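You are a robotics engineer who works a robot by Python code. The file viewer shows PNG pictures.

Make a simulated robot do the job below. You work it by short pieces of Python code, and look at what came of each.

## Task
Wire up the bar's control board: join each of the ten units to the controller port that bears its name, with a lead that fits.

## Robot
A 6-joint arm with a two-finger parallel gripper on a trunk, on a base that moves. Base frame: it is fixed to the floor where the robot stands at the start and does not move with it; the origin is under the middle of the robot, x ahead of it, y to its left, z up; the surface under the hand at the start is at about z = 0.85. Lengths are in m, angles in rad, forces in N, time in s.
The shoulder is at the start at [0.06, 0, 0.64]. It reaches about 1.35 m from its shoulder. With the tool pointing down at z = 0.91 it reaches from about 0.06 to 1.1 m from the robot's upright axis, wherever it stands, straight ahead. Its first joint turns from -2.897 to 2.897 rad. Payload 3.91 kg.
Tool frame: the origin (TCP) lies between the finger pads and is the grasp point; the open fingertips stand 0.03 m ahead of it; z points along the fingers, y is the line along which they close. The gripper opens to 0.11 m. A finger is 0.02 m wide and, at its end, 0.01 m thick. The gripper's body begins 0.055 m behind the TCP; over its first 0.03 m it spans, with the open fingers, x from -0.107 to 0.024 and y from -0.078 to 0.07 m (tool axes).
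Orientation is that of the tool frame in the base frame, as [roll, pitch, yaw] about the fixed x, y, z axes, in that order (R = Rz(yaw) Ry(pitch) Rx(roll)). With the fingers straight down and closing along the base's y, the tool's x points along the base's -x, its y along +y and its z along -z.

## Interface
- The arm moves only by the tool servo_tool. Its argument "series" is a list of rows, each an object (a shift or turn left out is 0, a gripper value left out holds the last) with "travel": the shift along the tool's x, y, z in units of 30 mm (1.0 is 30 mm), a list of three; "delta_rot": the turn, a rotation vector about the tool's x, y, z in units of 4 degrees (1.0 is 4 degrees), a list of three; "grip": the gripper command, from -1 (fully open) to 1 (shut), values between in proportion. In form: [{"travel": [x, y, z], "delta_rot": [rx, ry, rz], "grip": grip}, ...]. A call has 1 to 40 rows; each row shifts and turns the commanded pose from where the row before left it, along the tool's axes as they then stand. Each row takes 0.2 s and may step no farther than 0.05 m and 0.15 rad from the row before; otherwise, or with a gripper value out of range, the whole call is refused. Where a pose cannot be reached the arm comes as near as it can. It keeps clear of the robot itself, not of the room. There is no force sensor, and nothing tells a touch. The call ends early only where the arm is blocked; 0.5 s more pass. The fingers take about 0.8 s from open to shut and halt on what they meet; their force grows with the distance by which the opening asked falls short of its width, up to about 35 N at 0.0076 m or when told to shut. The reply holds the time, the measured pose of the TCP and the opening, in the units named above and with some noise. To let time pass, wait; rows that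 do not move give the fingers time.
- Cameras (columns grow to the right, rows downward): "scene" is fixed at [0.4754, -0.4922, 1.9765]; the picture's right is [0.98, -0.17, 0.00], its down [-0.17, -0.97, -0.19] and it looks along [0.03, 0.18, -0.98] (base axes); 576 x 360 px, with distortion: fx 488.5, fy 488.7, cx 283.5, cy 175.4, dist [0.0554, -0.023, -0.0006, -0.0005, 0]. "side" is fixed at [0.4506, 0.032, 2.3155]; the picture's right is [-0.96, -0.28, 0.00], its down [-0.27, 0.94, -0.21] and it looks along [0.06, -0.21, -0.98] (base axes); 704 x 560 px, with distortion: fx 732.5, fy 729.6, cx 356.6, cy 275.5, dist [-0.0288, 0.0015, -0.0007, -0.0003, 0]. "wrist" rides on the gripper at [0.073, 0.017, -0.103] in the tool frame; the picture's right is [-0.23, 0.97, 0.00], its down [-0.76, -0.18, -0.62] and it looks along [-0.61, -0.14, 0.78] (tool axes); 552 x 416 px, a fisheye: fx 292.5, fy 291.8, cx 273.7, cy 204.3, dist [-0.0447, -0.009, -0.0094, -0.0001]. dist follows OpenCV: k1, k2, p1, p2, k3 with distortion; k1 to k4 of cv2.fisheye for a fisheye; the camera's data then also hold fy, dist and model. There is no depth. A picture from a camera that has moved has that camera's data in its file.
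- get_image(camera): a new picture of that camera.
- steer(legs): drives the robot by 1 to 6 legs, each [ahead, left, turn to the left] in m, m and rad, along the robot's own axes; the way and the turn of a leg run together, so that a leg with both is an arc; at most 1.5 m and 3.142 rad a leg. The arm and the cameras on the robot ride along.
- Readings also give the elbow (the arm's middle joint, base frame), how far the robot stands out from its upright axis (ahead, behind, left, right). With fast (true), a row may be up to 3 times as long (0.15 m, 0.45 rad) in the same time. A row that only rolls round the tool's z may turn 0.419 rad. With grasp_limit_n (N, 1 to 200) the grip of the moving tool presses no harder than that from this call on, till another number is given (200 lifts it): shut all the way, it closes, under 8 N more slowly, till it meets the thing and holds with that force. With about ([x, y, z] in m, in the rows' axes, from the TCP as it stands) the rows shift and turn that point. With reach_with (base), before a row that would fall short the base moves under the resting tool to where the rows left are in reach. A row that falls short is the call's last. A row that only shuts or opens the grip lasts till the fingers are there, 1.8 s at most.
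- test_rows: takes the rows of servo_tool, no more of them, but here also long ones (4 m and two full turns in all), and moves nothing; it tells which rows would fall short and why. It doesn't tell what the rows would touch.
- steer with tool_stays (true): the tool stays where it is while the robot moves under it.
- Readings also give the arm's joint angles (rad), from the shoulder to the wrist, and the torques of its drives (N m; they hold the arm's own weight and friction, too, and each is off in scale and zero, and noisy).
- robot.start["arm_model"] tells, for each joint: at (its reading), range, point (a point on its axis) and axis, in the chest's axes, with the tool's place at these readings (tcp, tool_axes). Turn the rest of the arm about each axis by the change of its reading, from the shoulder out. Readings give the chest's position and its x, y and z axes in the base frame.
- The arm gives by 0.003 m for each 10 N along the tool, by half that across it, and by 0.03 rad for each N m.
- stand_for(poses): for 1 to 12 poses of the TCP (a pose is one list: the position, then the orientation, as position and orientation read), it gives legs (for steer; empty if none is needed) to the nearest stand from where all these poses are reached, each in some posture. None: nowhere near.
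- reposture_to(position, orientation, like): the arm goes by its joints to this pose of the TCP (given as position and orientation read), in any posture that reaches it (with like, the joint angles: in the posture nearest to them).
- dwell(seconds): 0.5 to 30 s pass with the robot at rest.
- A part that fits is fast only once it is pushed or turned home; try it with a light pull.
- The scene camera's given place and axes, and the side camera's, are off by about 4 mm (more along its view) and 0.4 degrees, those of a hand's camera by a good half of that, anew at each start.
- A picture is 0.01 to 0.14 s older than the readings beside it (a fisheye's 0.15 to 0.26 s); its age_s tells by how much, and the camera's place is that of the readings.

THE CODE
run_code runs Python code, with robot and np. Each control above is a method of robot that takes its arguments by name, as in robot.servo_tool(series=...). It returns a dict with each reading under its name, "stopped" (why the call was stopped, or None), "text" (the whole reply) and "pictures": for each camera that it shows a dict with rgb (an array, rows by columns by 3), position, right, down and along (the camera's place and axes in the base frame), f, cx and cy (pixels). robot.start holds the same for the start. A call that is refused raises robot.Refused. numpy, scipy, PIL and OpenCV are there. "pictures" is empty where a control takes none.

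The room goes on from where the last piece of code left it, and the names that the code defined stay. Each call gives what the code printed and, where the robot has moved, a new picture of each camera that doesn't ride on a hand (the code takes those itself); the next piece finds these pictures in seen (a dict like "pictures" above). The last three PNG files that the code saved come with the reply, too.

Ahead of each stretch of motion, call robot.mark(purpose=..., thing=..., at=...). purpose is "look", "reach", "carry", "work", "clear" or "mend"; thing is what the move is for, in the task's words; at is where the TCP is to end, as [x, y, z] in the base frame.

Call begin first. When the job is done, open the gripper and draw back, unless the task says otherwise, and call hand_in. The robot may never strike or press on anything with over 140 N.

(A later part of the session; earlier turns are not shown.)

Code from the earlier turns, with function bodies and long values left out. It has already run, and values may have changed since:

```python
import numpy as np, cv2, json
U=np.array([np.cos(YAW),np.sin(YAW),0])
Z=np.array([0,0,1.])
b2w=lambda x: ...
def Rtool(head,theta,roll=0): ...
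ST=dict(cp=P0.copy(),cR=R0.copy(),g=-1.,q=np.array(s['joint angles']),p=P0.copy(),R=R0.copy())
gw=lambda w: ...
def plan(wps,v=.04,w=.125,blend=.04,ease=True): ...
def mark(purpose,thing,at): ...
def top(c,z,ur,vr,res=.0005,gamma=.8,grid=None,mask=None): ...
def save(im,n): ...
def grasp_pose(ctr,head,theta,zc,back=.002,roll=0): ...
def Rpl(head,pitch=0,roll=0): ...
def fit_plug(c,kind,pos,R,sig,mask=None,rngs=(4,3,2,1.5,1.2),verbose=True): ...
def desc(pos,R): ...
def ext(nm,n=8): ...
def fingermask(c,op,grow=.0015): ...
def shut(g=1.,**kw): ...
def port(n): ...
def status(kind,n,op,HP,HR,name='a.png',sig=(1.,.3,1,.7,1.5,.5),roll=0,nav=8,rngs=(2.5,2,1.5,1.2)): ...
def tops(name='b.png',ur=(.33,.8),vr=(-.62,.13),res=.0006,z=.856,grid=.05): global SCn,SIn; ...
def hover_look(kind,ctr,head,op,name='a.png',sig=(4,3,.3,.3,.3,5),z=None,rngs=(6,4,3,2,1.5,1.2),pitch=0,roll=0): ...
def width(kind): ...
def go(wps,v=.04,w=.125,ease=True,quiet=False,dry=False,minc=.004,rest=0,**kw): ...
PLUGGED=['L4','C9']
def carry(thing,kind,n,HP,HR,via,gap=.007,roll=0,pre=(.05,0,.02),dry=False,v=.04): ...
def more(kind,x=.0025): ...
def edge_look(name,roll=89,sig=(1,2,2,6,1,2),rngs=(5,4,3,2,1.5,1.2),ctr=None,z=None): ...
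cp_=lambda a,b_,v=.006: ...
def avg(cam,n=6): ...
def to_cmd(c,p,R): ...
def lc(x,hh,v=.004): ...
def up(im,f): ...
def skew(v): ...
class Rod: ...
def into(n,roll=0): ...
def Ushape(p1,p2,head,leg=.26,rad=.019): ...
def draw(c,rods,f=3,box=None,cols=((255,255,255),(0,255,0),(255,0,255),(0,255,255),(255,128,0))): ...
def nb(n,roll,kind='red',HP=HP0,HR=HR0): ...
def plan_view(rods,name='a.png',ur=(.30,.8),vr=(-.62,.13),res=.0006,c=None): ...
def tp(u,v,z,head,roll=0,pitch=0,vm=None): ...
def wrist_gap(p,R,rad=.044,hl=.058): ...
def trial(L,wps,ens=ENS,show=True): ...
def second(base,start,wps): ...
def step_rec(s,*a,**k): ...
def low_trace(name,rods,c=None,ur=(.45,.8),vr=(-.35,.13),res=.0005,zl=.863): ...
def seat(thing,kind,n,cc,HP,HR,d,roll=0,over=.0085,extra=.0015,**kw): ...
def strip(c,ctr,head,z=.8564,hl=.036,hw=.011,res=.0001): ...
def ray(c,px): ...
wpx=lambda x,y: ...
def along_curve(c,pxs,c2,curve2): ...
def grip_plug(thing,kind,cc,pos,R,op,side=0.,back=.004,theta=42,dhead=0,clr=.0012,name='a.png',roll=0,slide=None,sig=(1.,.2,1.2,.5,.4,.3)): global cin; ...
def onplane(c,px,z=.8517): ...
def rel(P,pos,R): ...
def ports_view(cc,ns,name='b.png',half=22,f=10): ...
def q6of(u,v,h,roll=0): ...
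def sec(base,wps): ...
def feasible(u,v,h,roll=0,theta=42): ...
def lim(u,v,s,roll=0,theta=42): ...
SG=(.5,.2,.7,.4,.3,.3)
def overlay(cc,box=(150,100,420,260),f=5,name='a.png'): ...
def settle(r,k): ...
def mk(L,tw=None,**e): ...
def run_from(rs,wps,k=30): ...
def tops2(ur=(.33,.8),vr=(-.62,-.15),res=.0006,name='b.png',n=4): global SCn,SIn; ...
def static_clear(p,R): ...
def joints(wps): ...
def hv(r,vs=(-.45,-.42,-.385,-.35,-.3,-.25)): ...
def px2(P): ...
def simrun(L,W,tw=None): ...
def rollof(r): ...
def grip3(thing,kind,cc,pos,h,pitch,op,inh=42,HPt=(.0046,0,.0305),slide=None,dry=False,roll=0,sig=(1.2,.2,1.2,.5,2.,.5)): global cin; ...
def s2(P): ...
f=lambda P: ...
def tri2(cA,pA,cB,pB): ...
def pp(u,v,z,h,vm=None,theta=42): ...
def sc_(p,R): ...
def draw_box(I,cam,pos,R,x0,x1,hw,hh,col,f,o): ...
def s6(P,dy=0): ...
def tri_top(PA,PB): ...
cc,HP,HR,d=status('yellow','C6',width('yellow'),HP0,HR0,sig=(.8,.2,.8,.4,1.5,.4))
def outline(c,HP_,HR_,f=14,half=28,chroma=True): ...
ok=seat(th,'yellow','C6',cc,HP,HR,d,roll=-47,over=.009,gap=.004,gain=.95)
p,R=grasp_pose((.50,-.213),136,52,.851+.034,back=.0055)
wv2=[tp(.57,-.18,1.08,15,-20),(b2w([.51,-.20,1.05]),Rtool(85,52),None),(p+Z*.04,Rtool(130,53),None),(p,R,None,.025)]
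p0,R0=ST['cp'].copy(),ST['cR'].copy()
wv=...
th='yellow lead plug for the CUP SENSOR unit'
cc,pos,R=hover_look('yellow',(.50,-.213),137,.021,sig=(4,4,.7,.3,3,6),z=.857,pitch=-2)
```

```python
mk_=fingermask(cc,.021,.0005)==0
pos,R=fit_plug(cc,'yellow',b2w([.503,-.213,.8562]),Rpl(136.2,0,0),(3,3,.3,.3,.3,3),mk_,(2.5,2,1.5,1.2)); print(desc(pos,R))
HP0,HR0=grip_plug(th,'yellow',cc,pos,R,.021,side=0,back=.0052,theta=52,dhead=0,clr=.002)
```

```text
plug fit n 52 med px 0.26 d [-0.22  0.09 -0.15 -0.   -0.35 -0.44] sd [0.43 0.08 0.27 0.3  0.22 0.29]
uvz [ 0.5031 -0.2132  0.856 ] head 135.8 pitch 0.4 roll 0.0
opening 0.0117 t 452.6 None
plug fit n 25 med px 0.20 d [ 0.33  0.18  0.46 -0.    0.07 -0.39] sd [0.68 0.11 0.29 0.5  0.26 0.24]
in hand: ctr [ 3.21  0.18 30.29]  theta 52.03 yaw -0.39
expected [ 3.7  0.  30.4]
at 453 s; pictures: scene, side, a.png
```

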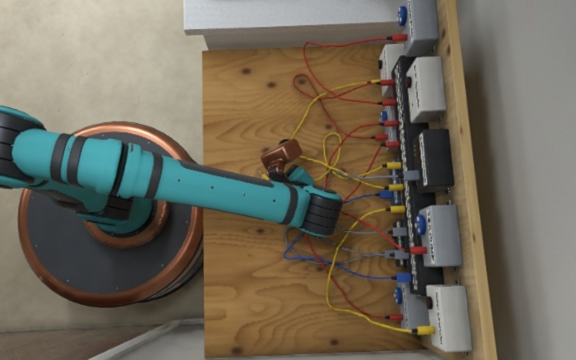

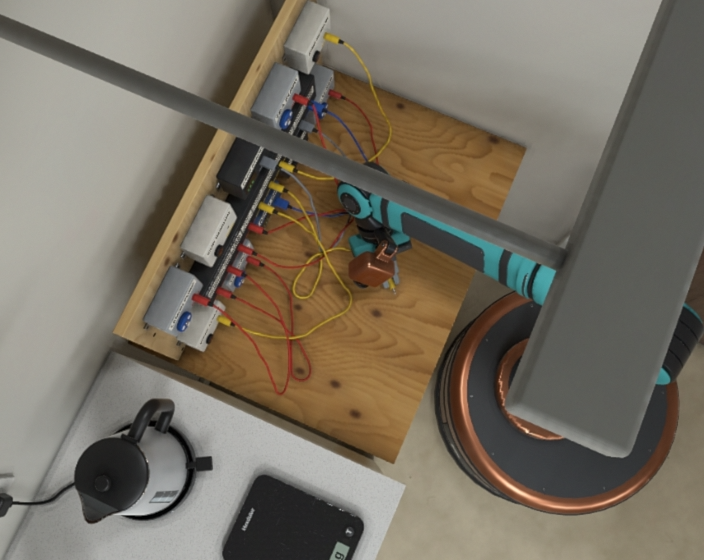

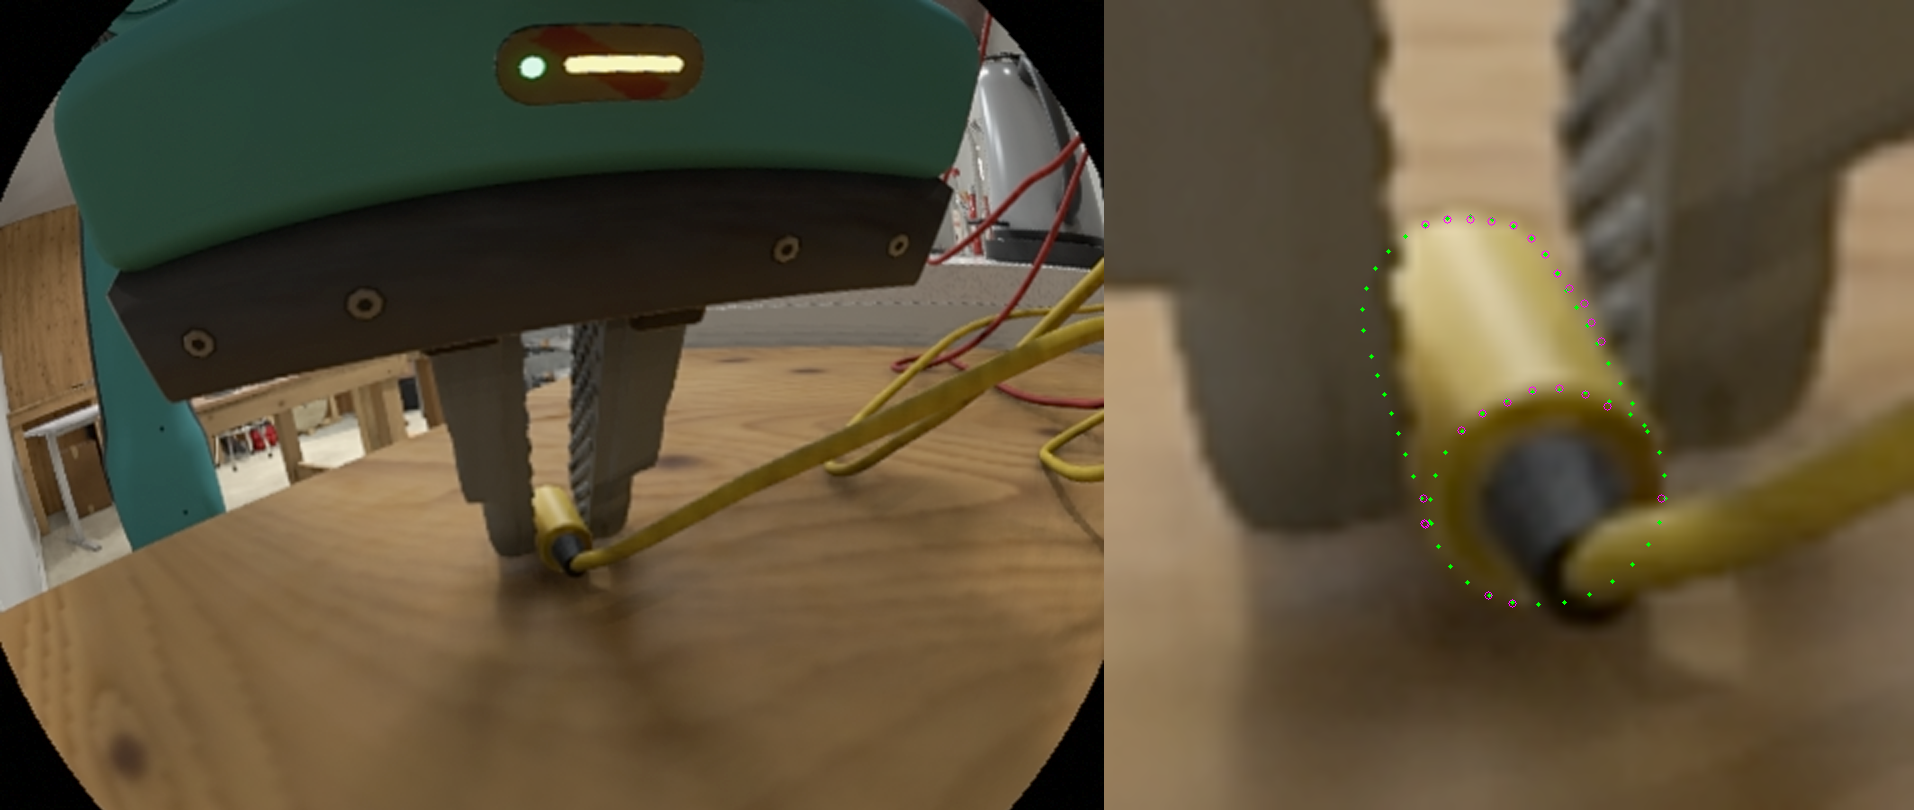

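```python
via=[tp(.50,-.21,.90,128,vm=.025),tp(.51,-.19,.99,85),tp(.56,-.16,1.07,35),tp(.64,-.135,1.12,5,vm=.03)]
carry(th,'yellow','U2',HP0,HR0,via,gap=.007,roll=0,v=.035,pre=(.045,0,.008))
cc,HP,HR,d=status('yellow','U2',width('yellow'),HP0,HR0,sig=SG)
tops('b.png',(.42,.83),(-.45,.10),.0006)
```

```text
rows 28 max dq 0.21 min|q6| 0.96 bad 0 q end [ 0.01 -0.05  0.    1.58 -0.09  0.96  0.15]
clear wall 0.202 table 0.057 face 0.050 counter 0.246 plugs/knobs 0.081
t 458.5 tcp(b) [ 0.7294 -0.1316  1.1433] err mm [-1.5  2.6 -1.1] rot mrad [-8.2 -7.3  4.9] open 0.0117
reg edges 358 med 0.064  dp [ 0.54 -0.83 -3.16] dr [ 2.7 -3.9 -0.6] sd [0.17 0.12 0.15 0.2  0.99 0.47]
plug fit n 31 med px 0.22 d [ 0.27  0.11 -0.21  0.    0.49  0.36] sd [0.43 0.08 0.2  0.4  0.24 0.23]
in hand: ctr [ 3.12  0.29 30.62]  theta 51.54 yaw -0.04
tip - port mm [-8.06  1.89 -1.77] | uvz [ 0.7459 -0.1312  1.1167] head 0.6 pitch 0.3 roll -0.4
cam-implied - cmd [-1.69  2.79 -1.94] [ -7.3 -13.9   4.6] cam in measured tool [ 0.0742  0.0171 -0.102 ]
at 459 s; pictures: scene, side, a.png, b.png
```

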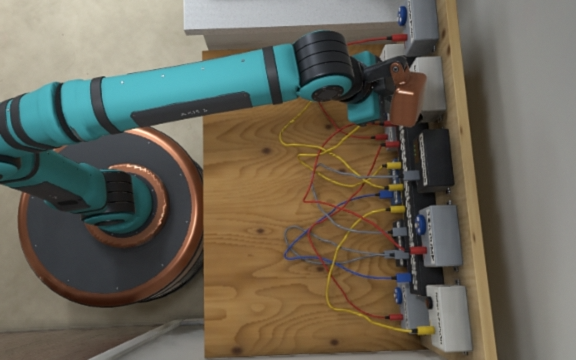

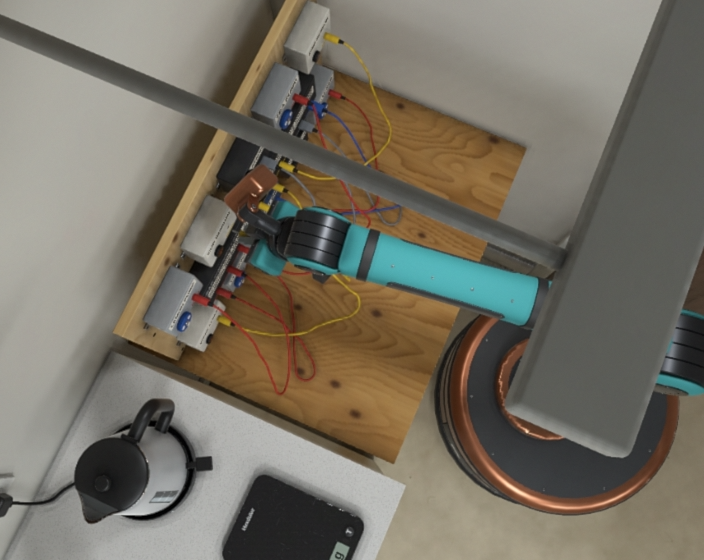

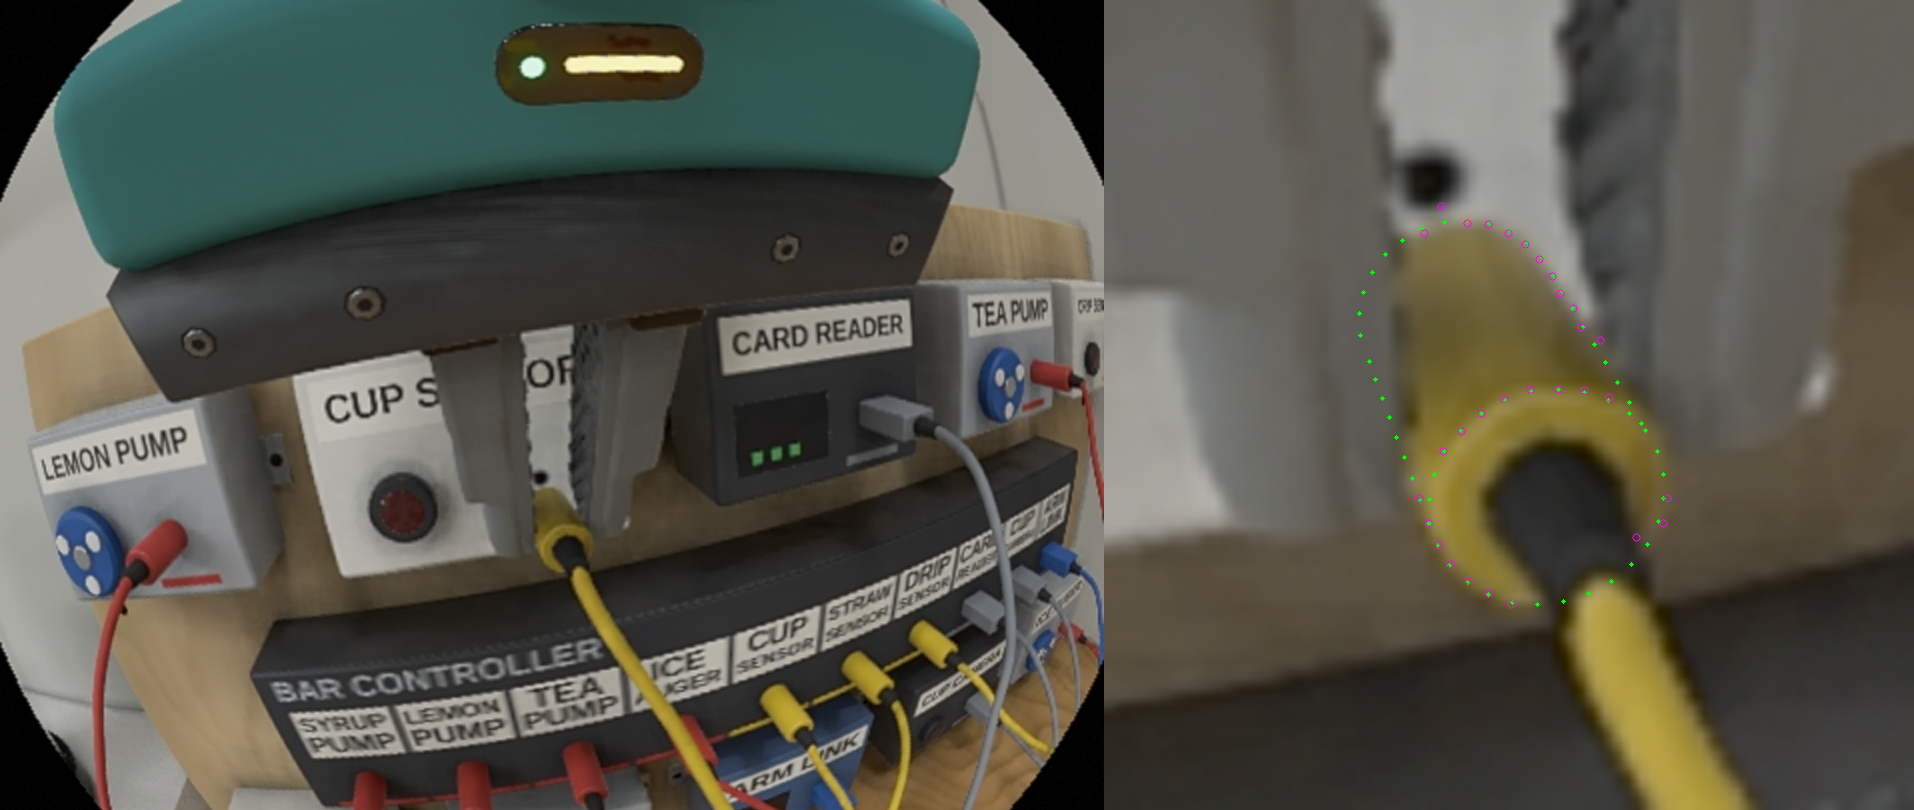

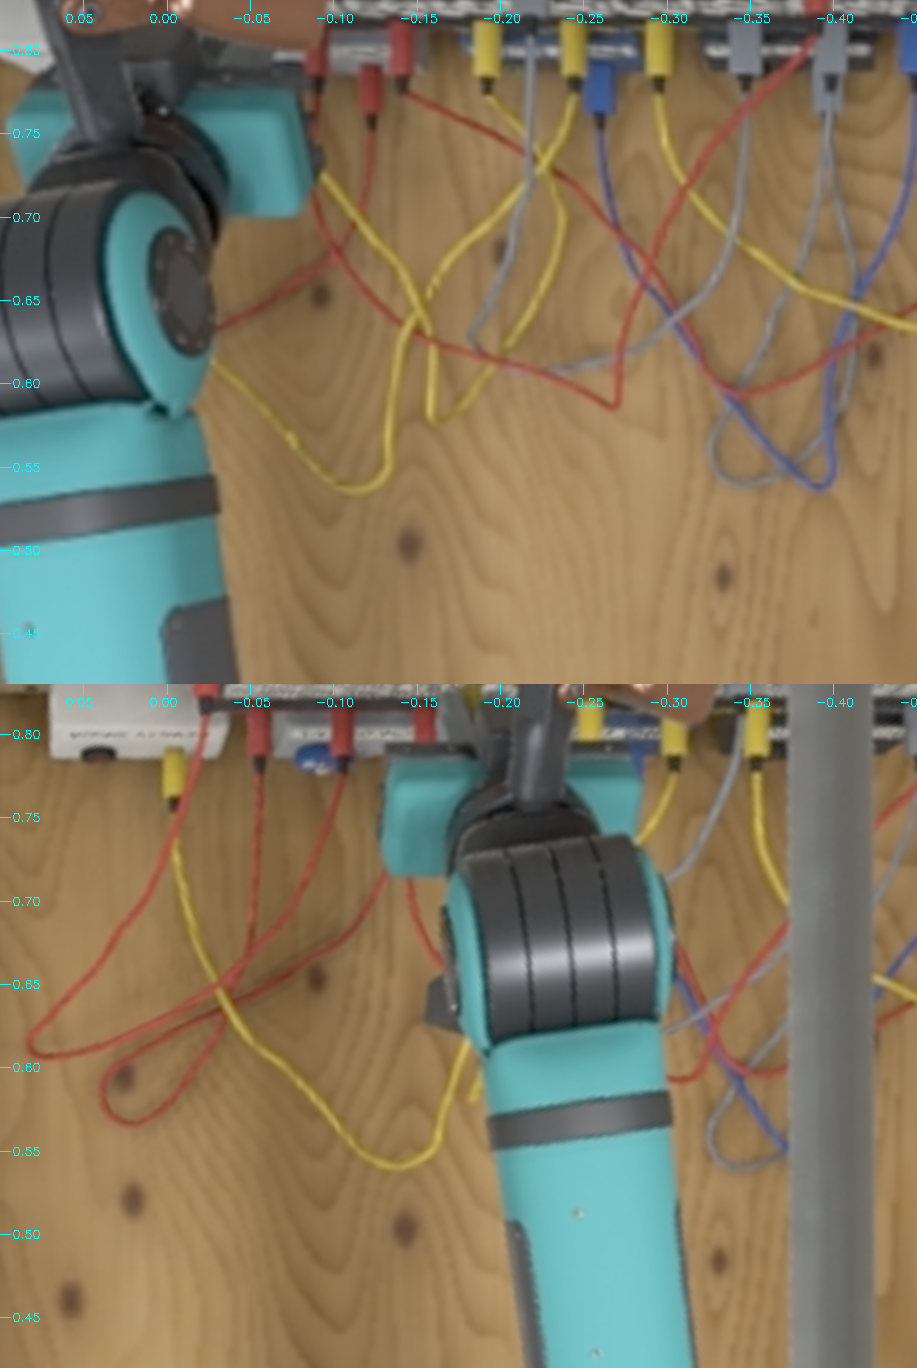

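```python
ok=seat(th,'yellow','U2',cc,HP,HR,d,roll=0,over=.009,gap=.004,gain=.92); print(ok)
```

```text
reg edges 346 med 0.071  dp [-1.12 -0.43 -2.3 ] dr [ 2.4 -5.3 -1.2] sd [0.13 0.11 0.09 0.19 0.72 0.46]
plug fit n 30 med px 0.19 d [-0.02 -0.14  0.01  0.   -0.81 -0.42] sd [0.35 0.08 0.16 0.4  0.27 0.23]
in hand: ctr [ 3.13  0.15 30.6 ]  theta 52.34 yaw -0.46
tip - port mm [15.37  0.02 -0.47] | uvz [ 0.7694 -0.1324  1.1184] head -0.6 pitch -0.6 roll -0.0
cam-implied - cmd [-8.67  3.17 -1.59] [-7.8 10.2  1.6] cam in measured tool [ 0.075   0.0176 -0.1026]
body front to face mm -1.4  lag mm 7.0 force [20.2  1.8  3.6]
light pull: hand came back -0.2 mm force [-3.2  2.2 -2. ]
True
at 462 s; pictures: scene, side, a.png
```

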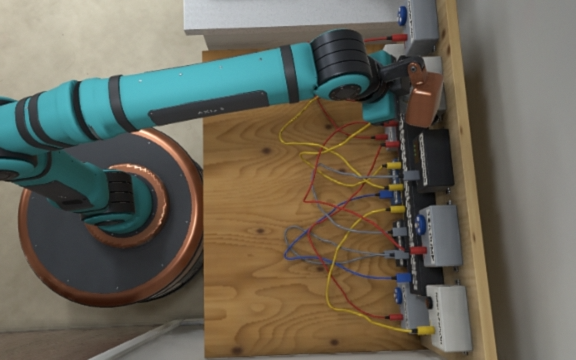

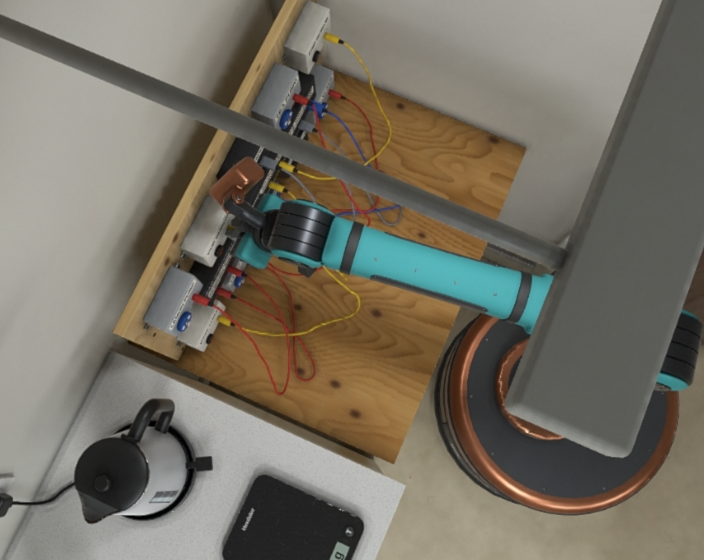

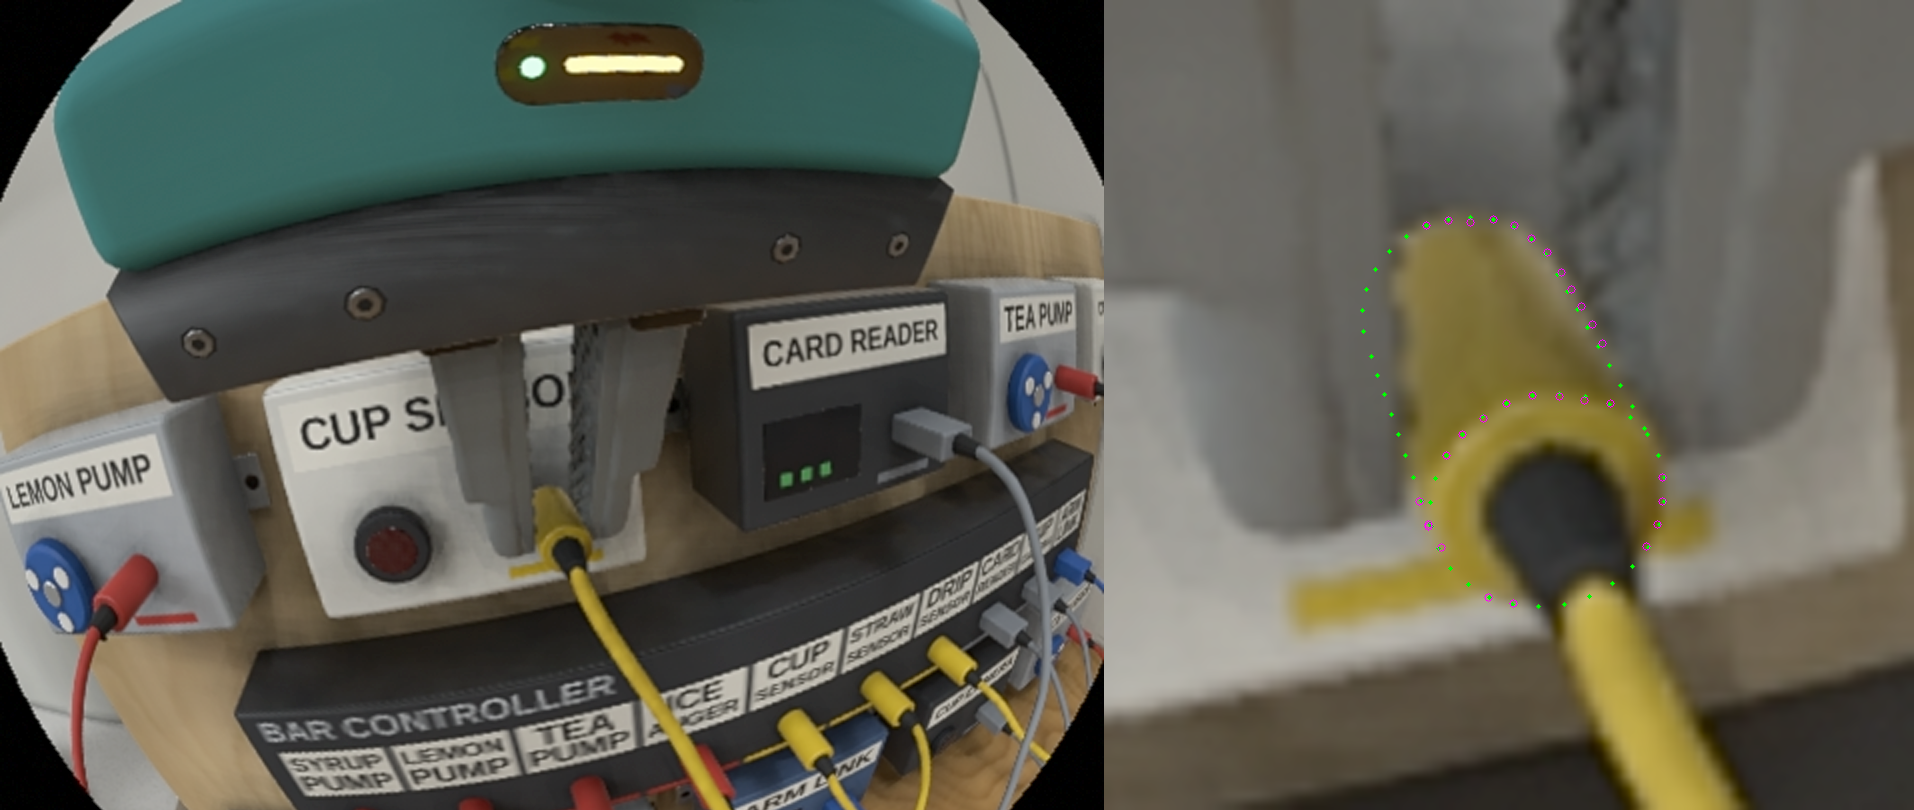

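```python
PLUGGED.append('U2')
pf=b2w([.47,-.22,1.16]); Rf=Rtool(0,36)
mark('clear',th,pf); shut(gw(.024)); R0=ST['cR'].copy()
go([(ST['cp']-U*.018+Z*.008,R0,None,.02),(ST['cp']-U*.06+Z*.028,R0,None),(pf,Rf,-1.)],rest=1,minc=-.003)
c=avg('wrist',12); save((255*(up(c['rgb'],3)/255.)**.8).astype(np.uint8)[::-1,::-1],'a.png')
print(sorted(PLUGGED),len(set(PLUGGED)),ST['r']['opening'])
```

```text
opening 0.0237 t 463.2 None
rows 11 max dq 0.08 min|q6| 0.76 bad 0 q end [ 0.18 -0.57  0.    2.01  0.05  0.76 -0.07]
clear wall 0.294 table 0.297 face 0.029 counter 0.260 plugs/knobs 0.070
t 466.7 tcp(b) [ 0.4691 -0.2172  1.1559] err mm [-0.9  2.8 -4.1] rot mrad [ -6.7 -10.6   5.9] open 0.1088
['C1', 'C10', 'C2', 'C3', 'C4', 'C5', 'C6', 'C7', 'C8', 'C9', 'L1', 'L2', 'L3', 'L4', 'L5', 'U1', 'U2', 'U3', 'U4', 'U5'] 20 0.1088
at 467 s; pictures: scene, side, a.png
```

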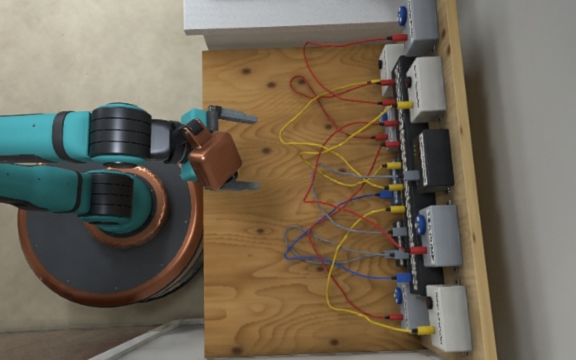

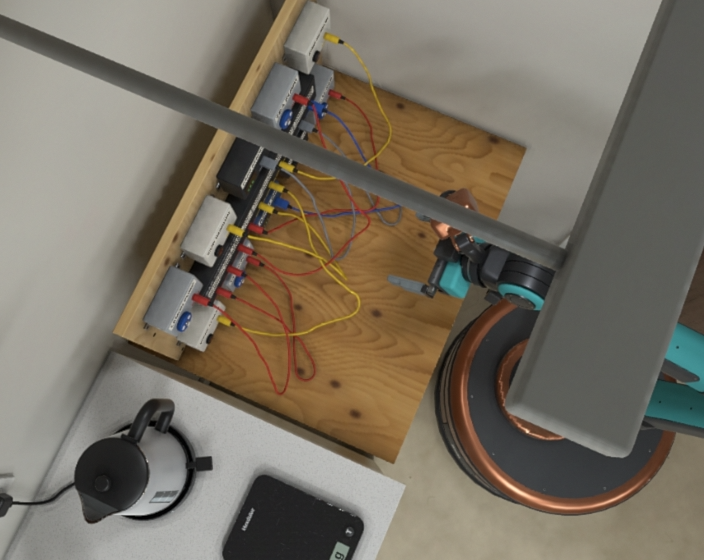

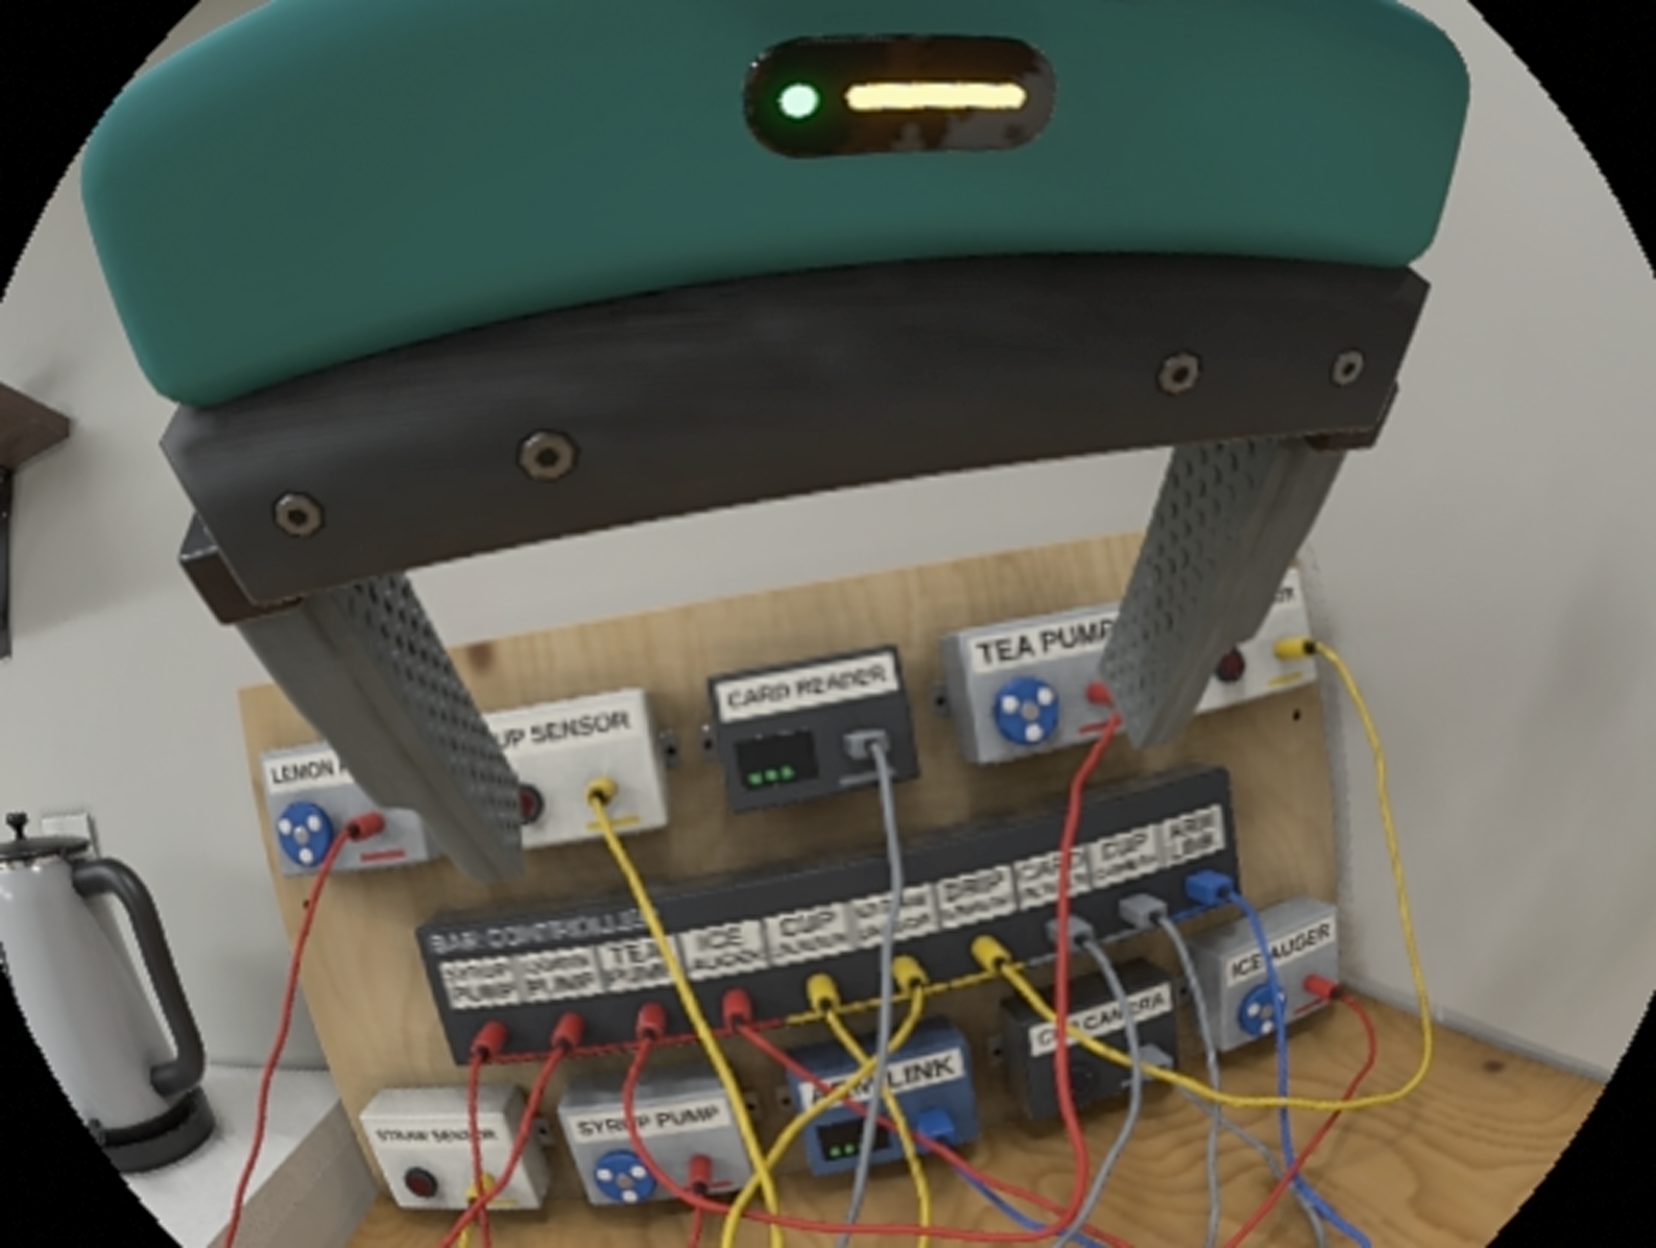

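```python
SCn=ext('scene',16); SIn=ext('side',16); rows=[]
for z_,pre_,N in ((1.1186,'U',5),(.995,'C',10),(.896,'L',5)):
    for c_ in (SCn,SIn):
        im=np.ascontiguousarray(top(c_,z_,(.725,.80),(-.57,.04),.00035,.7))
        for k in range(N):
            X=int((.04-port(pre_+str(k+1))[1])/.00035)
            for u_ in (.782,.754): Y=int((.80-u_)/.00035); cv2.line(im,(X-48,Y),(X-30,Y),(0,255,0),1); cv2.line(im,(X+30,Y),(X+48,Y),(0,255,0),1)
            cv2.putText(im,pre_+str(k+1),(X+22,200),0,.5,(255,255,255),1)
        rows.append(im)
save(np.vstack(rows),'a.png')
save(np.vstack([top(c_,.93,(.50,.82),(-.62,.15),.0005,.7) for c_ in (SCn,SIn)]),'b.png')
```

```text
at 467 s; pictures: a.png, b.png
```

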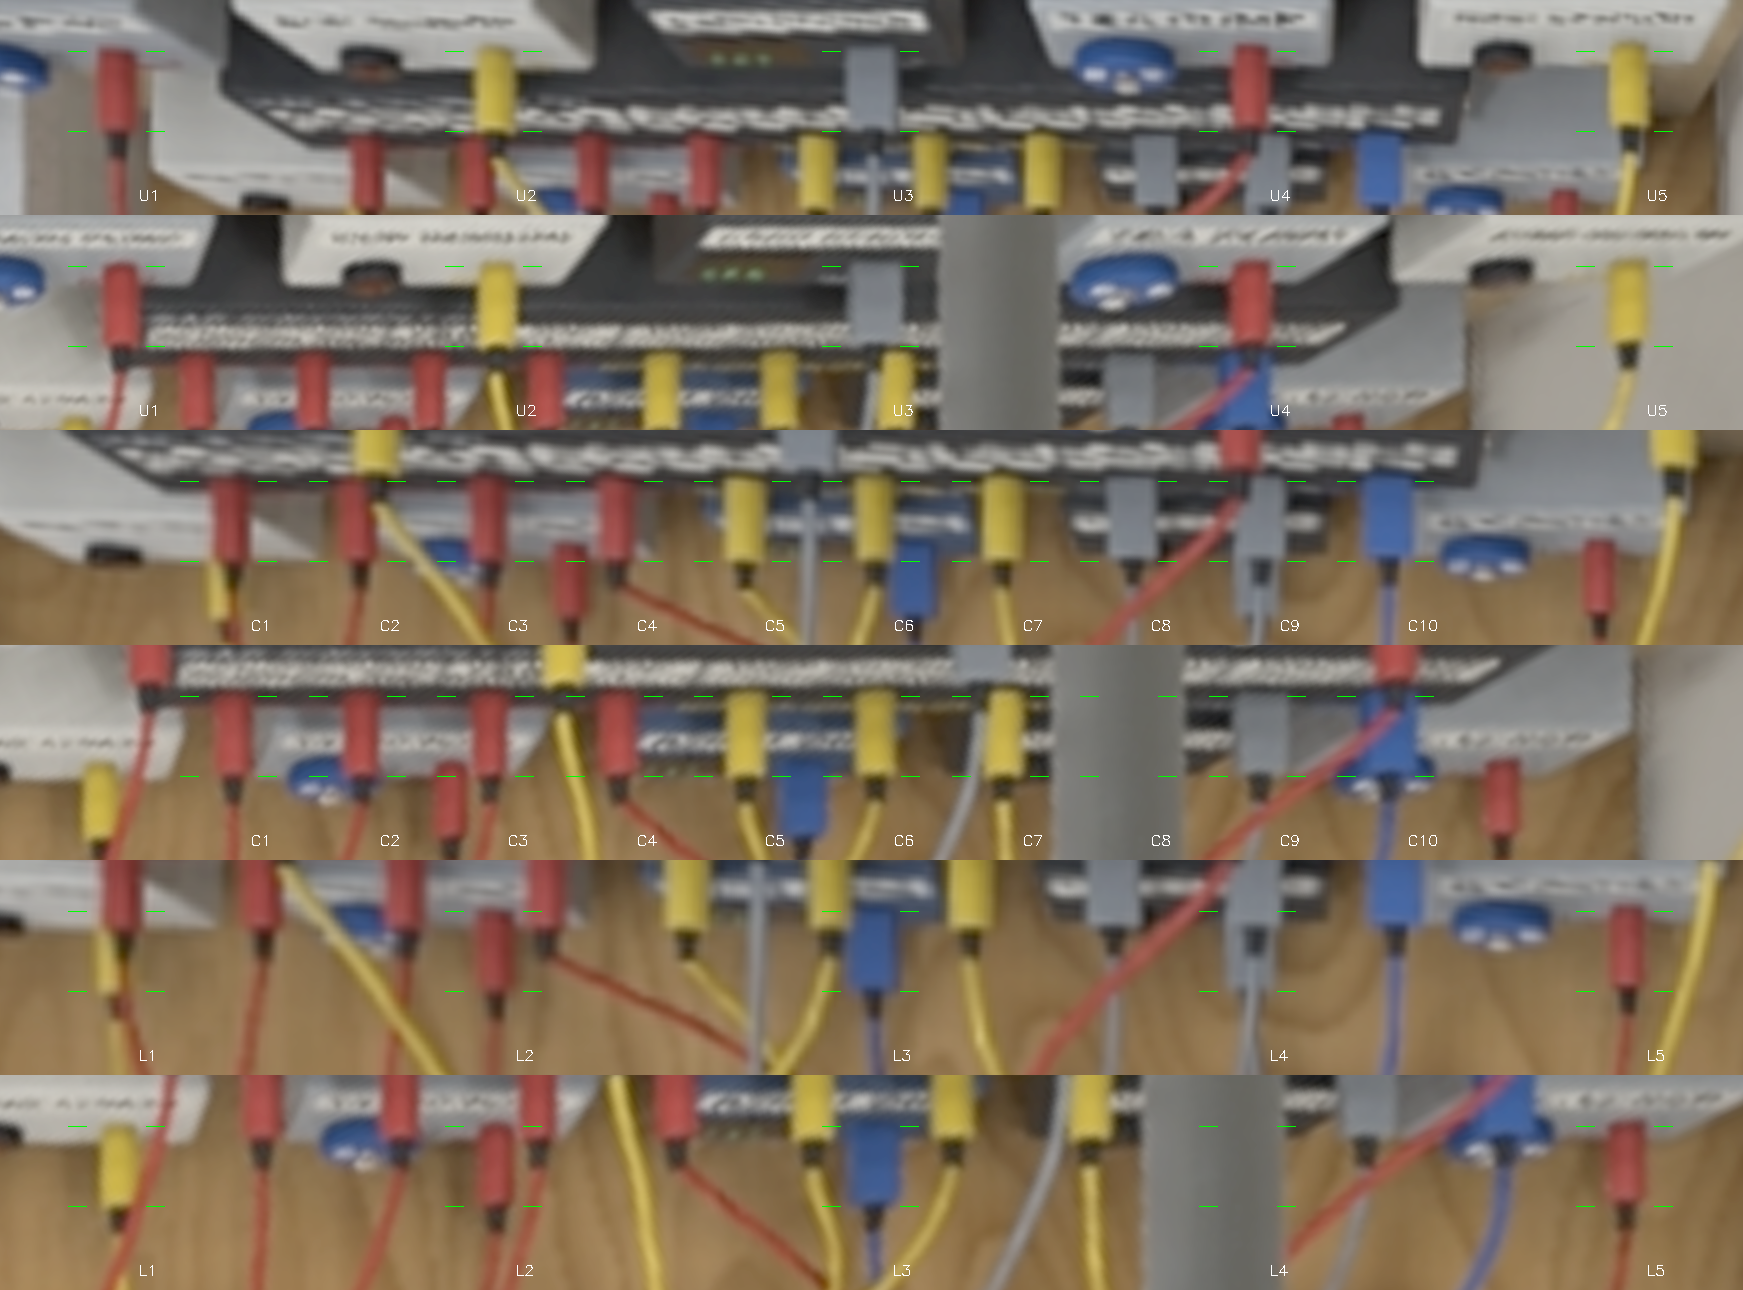

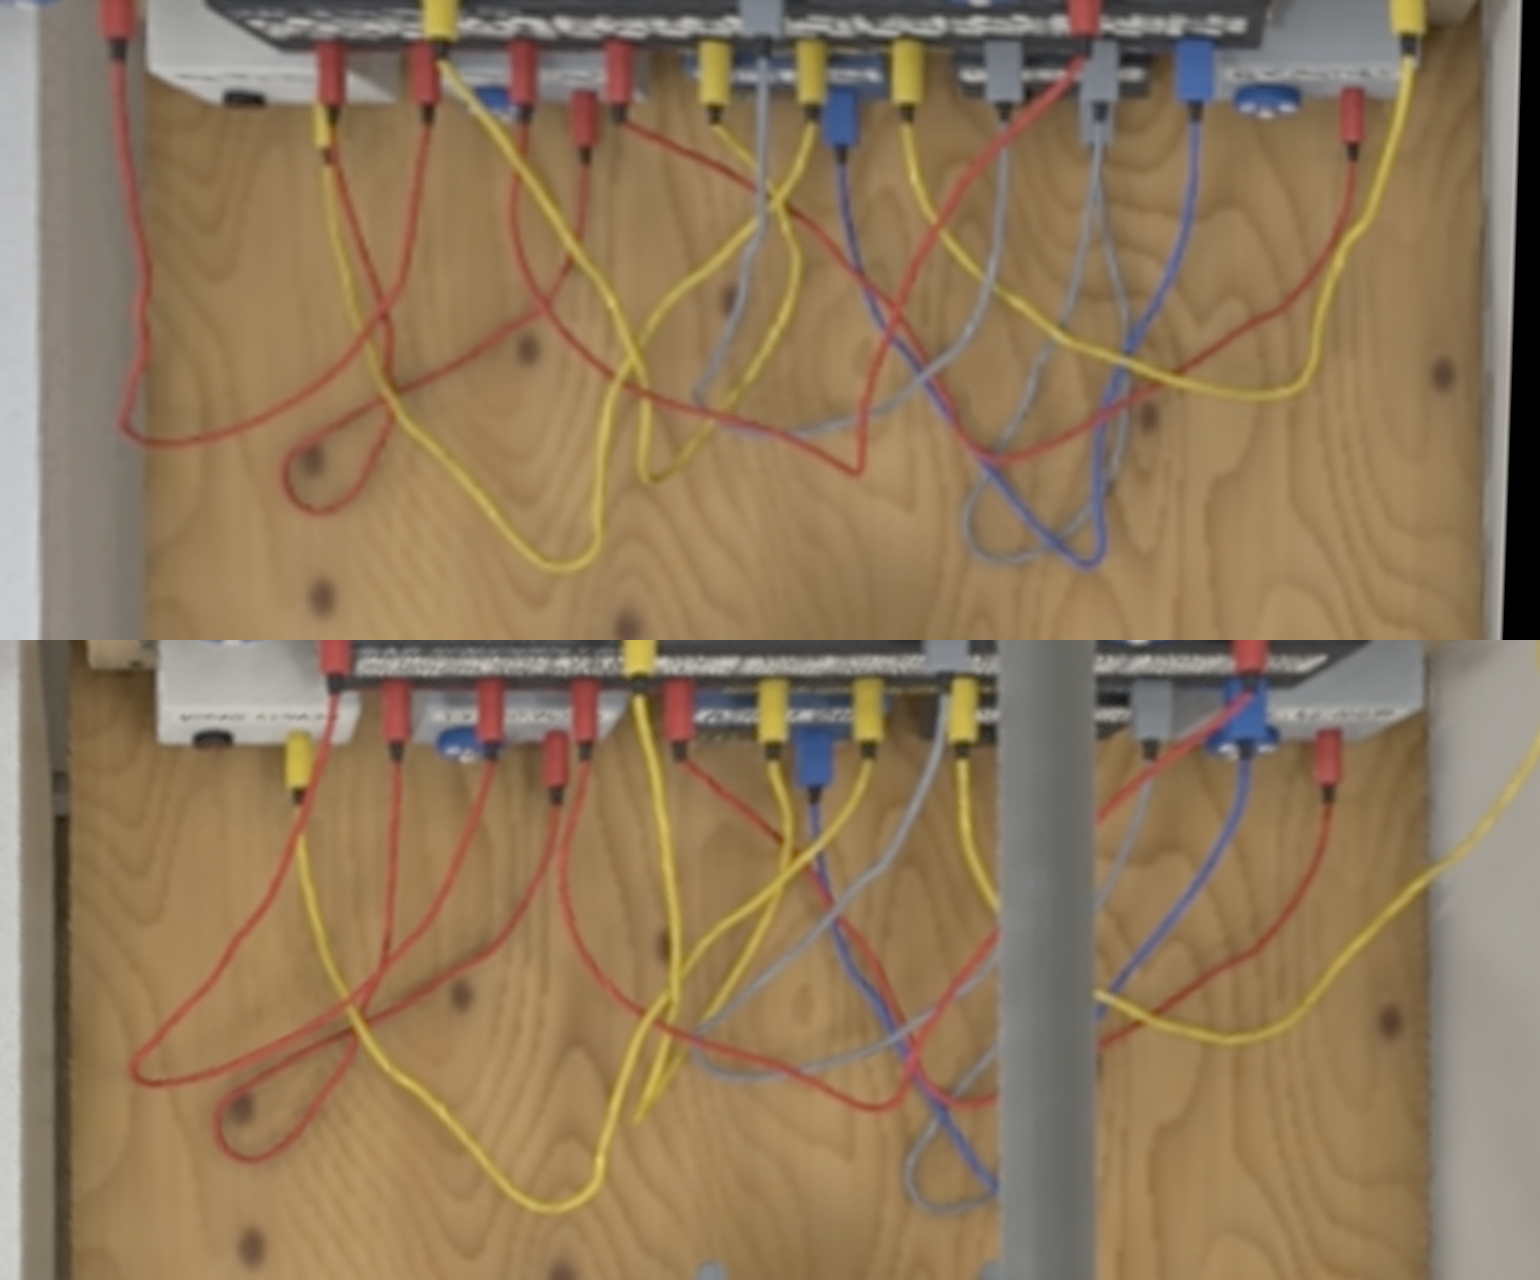

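Request:
hand_in()

```text
Handed in.
```

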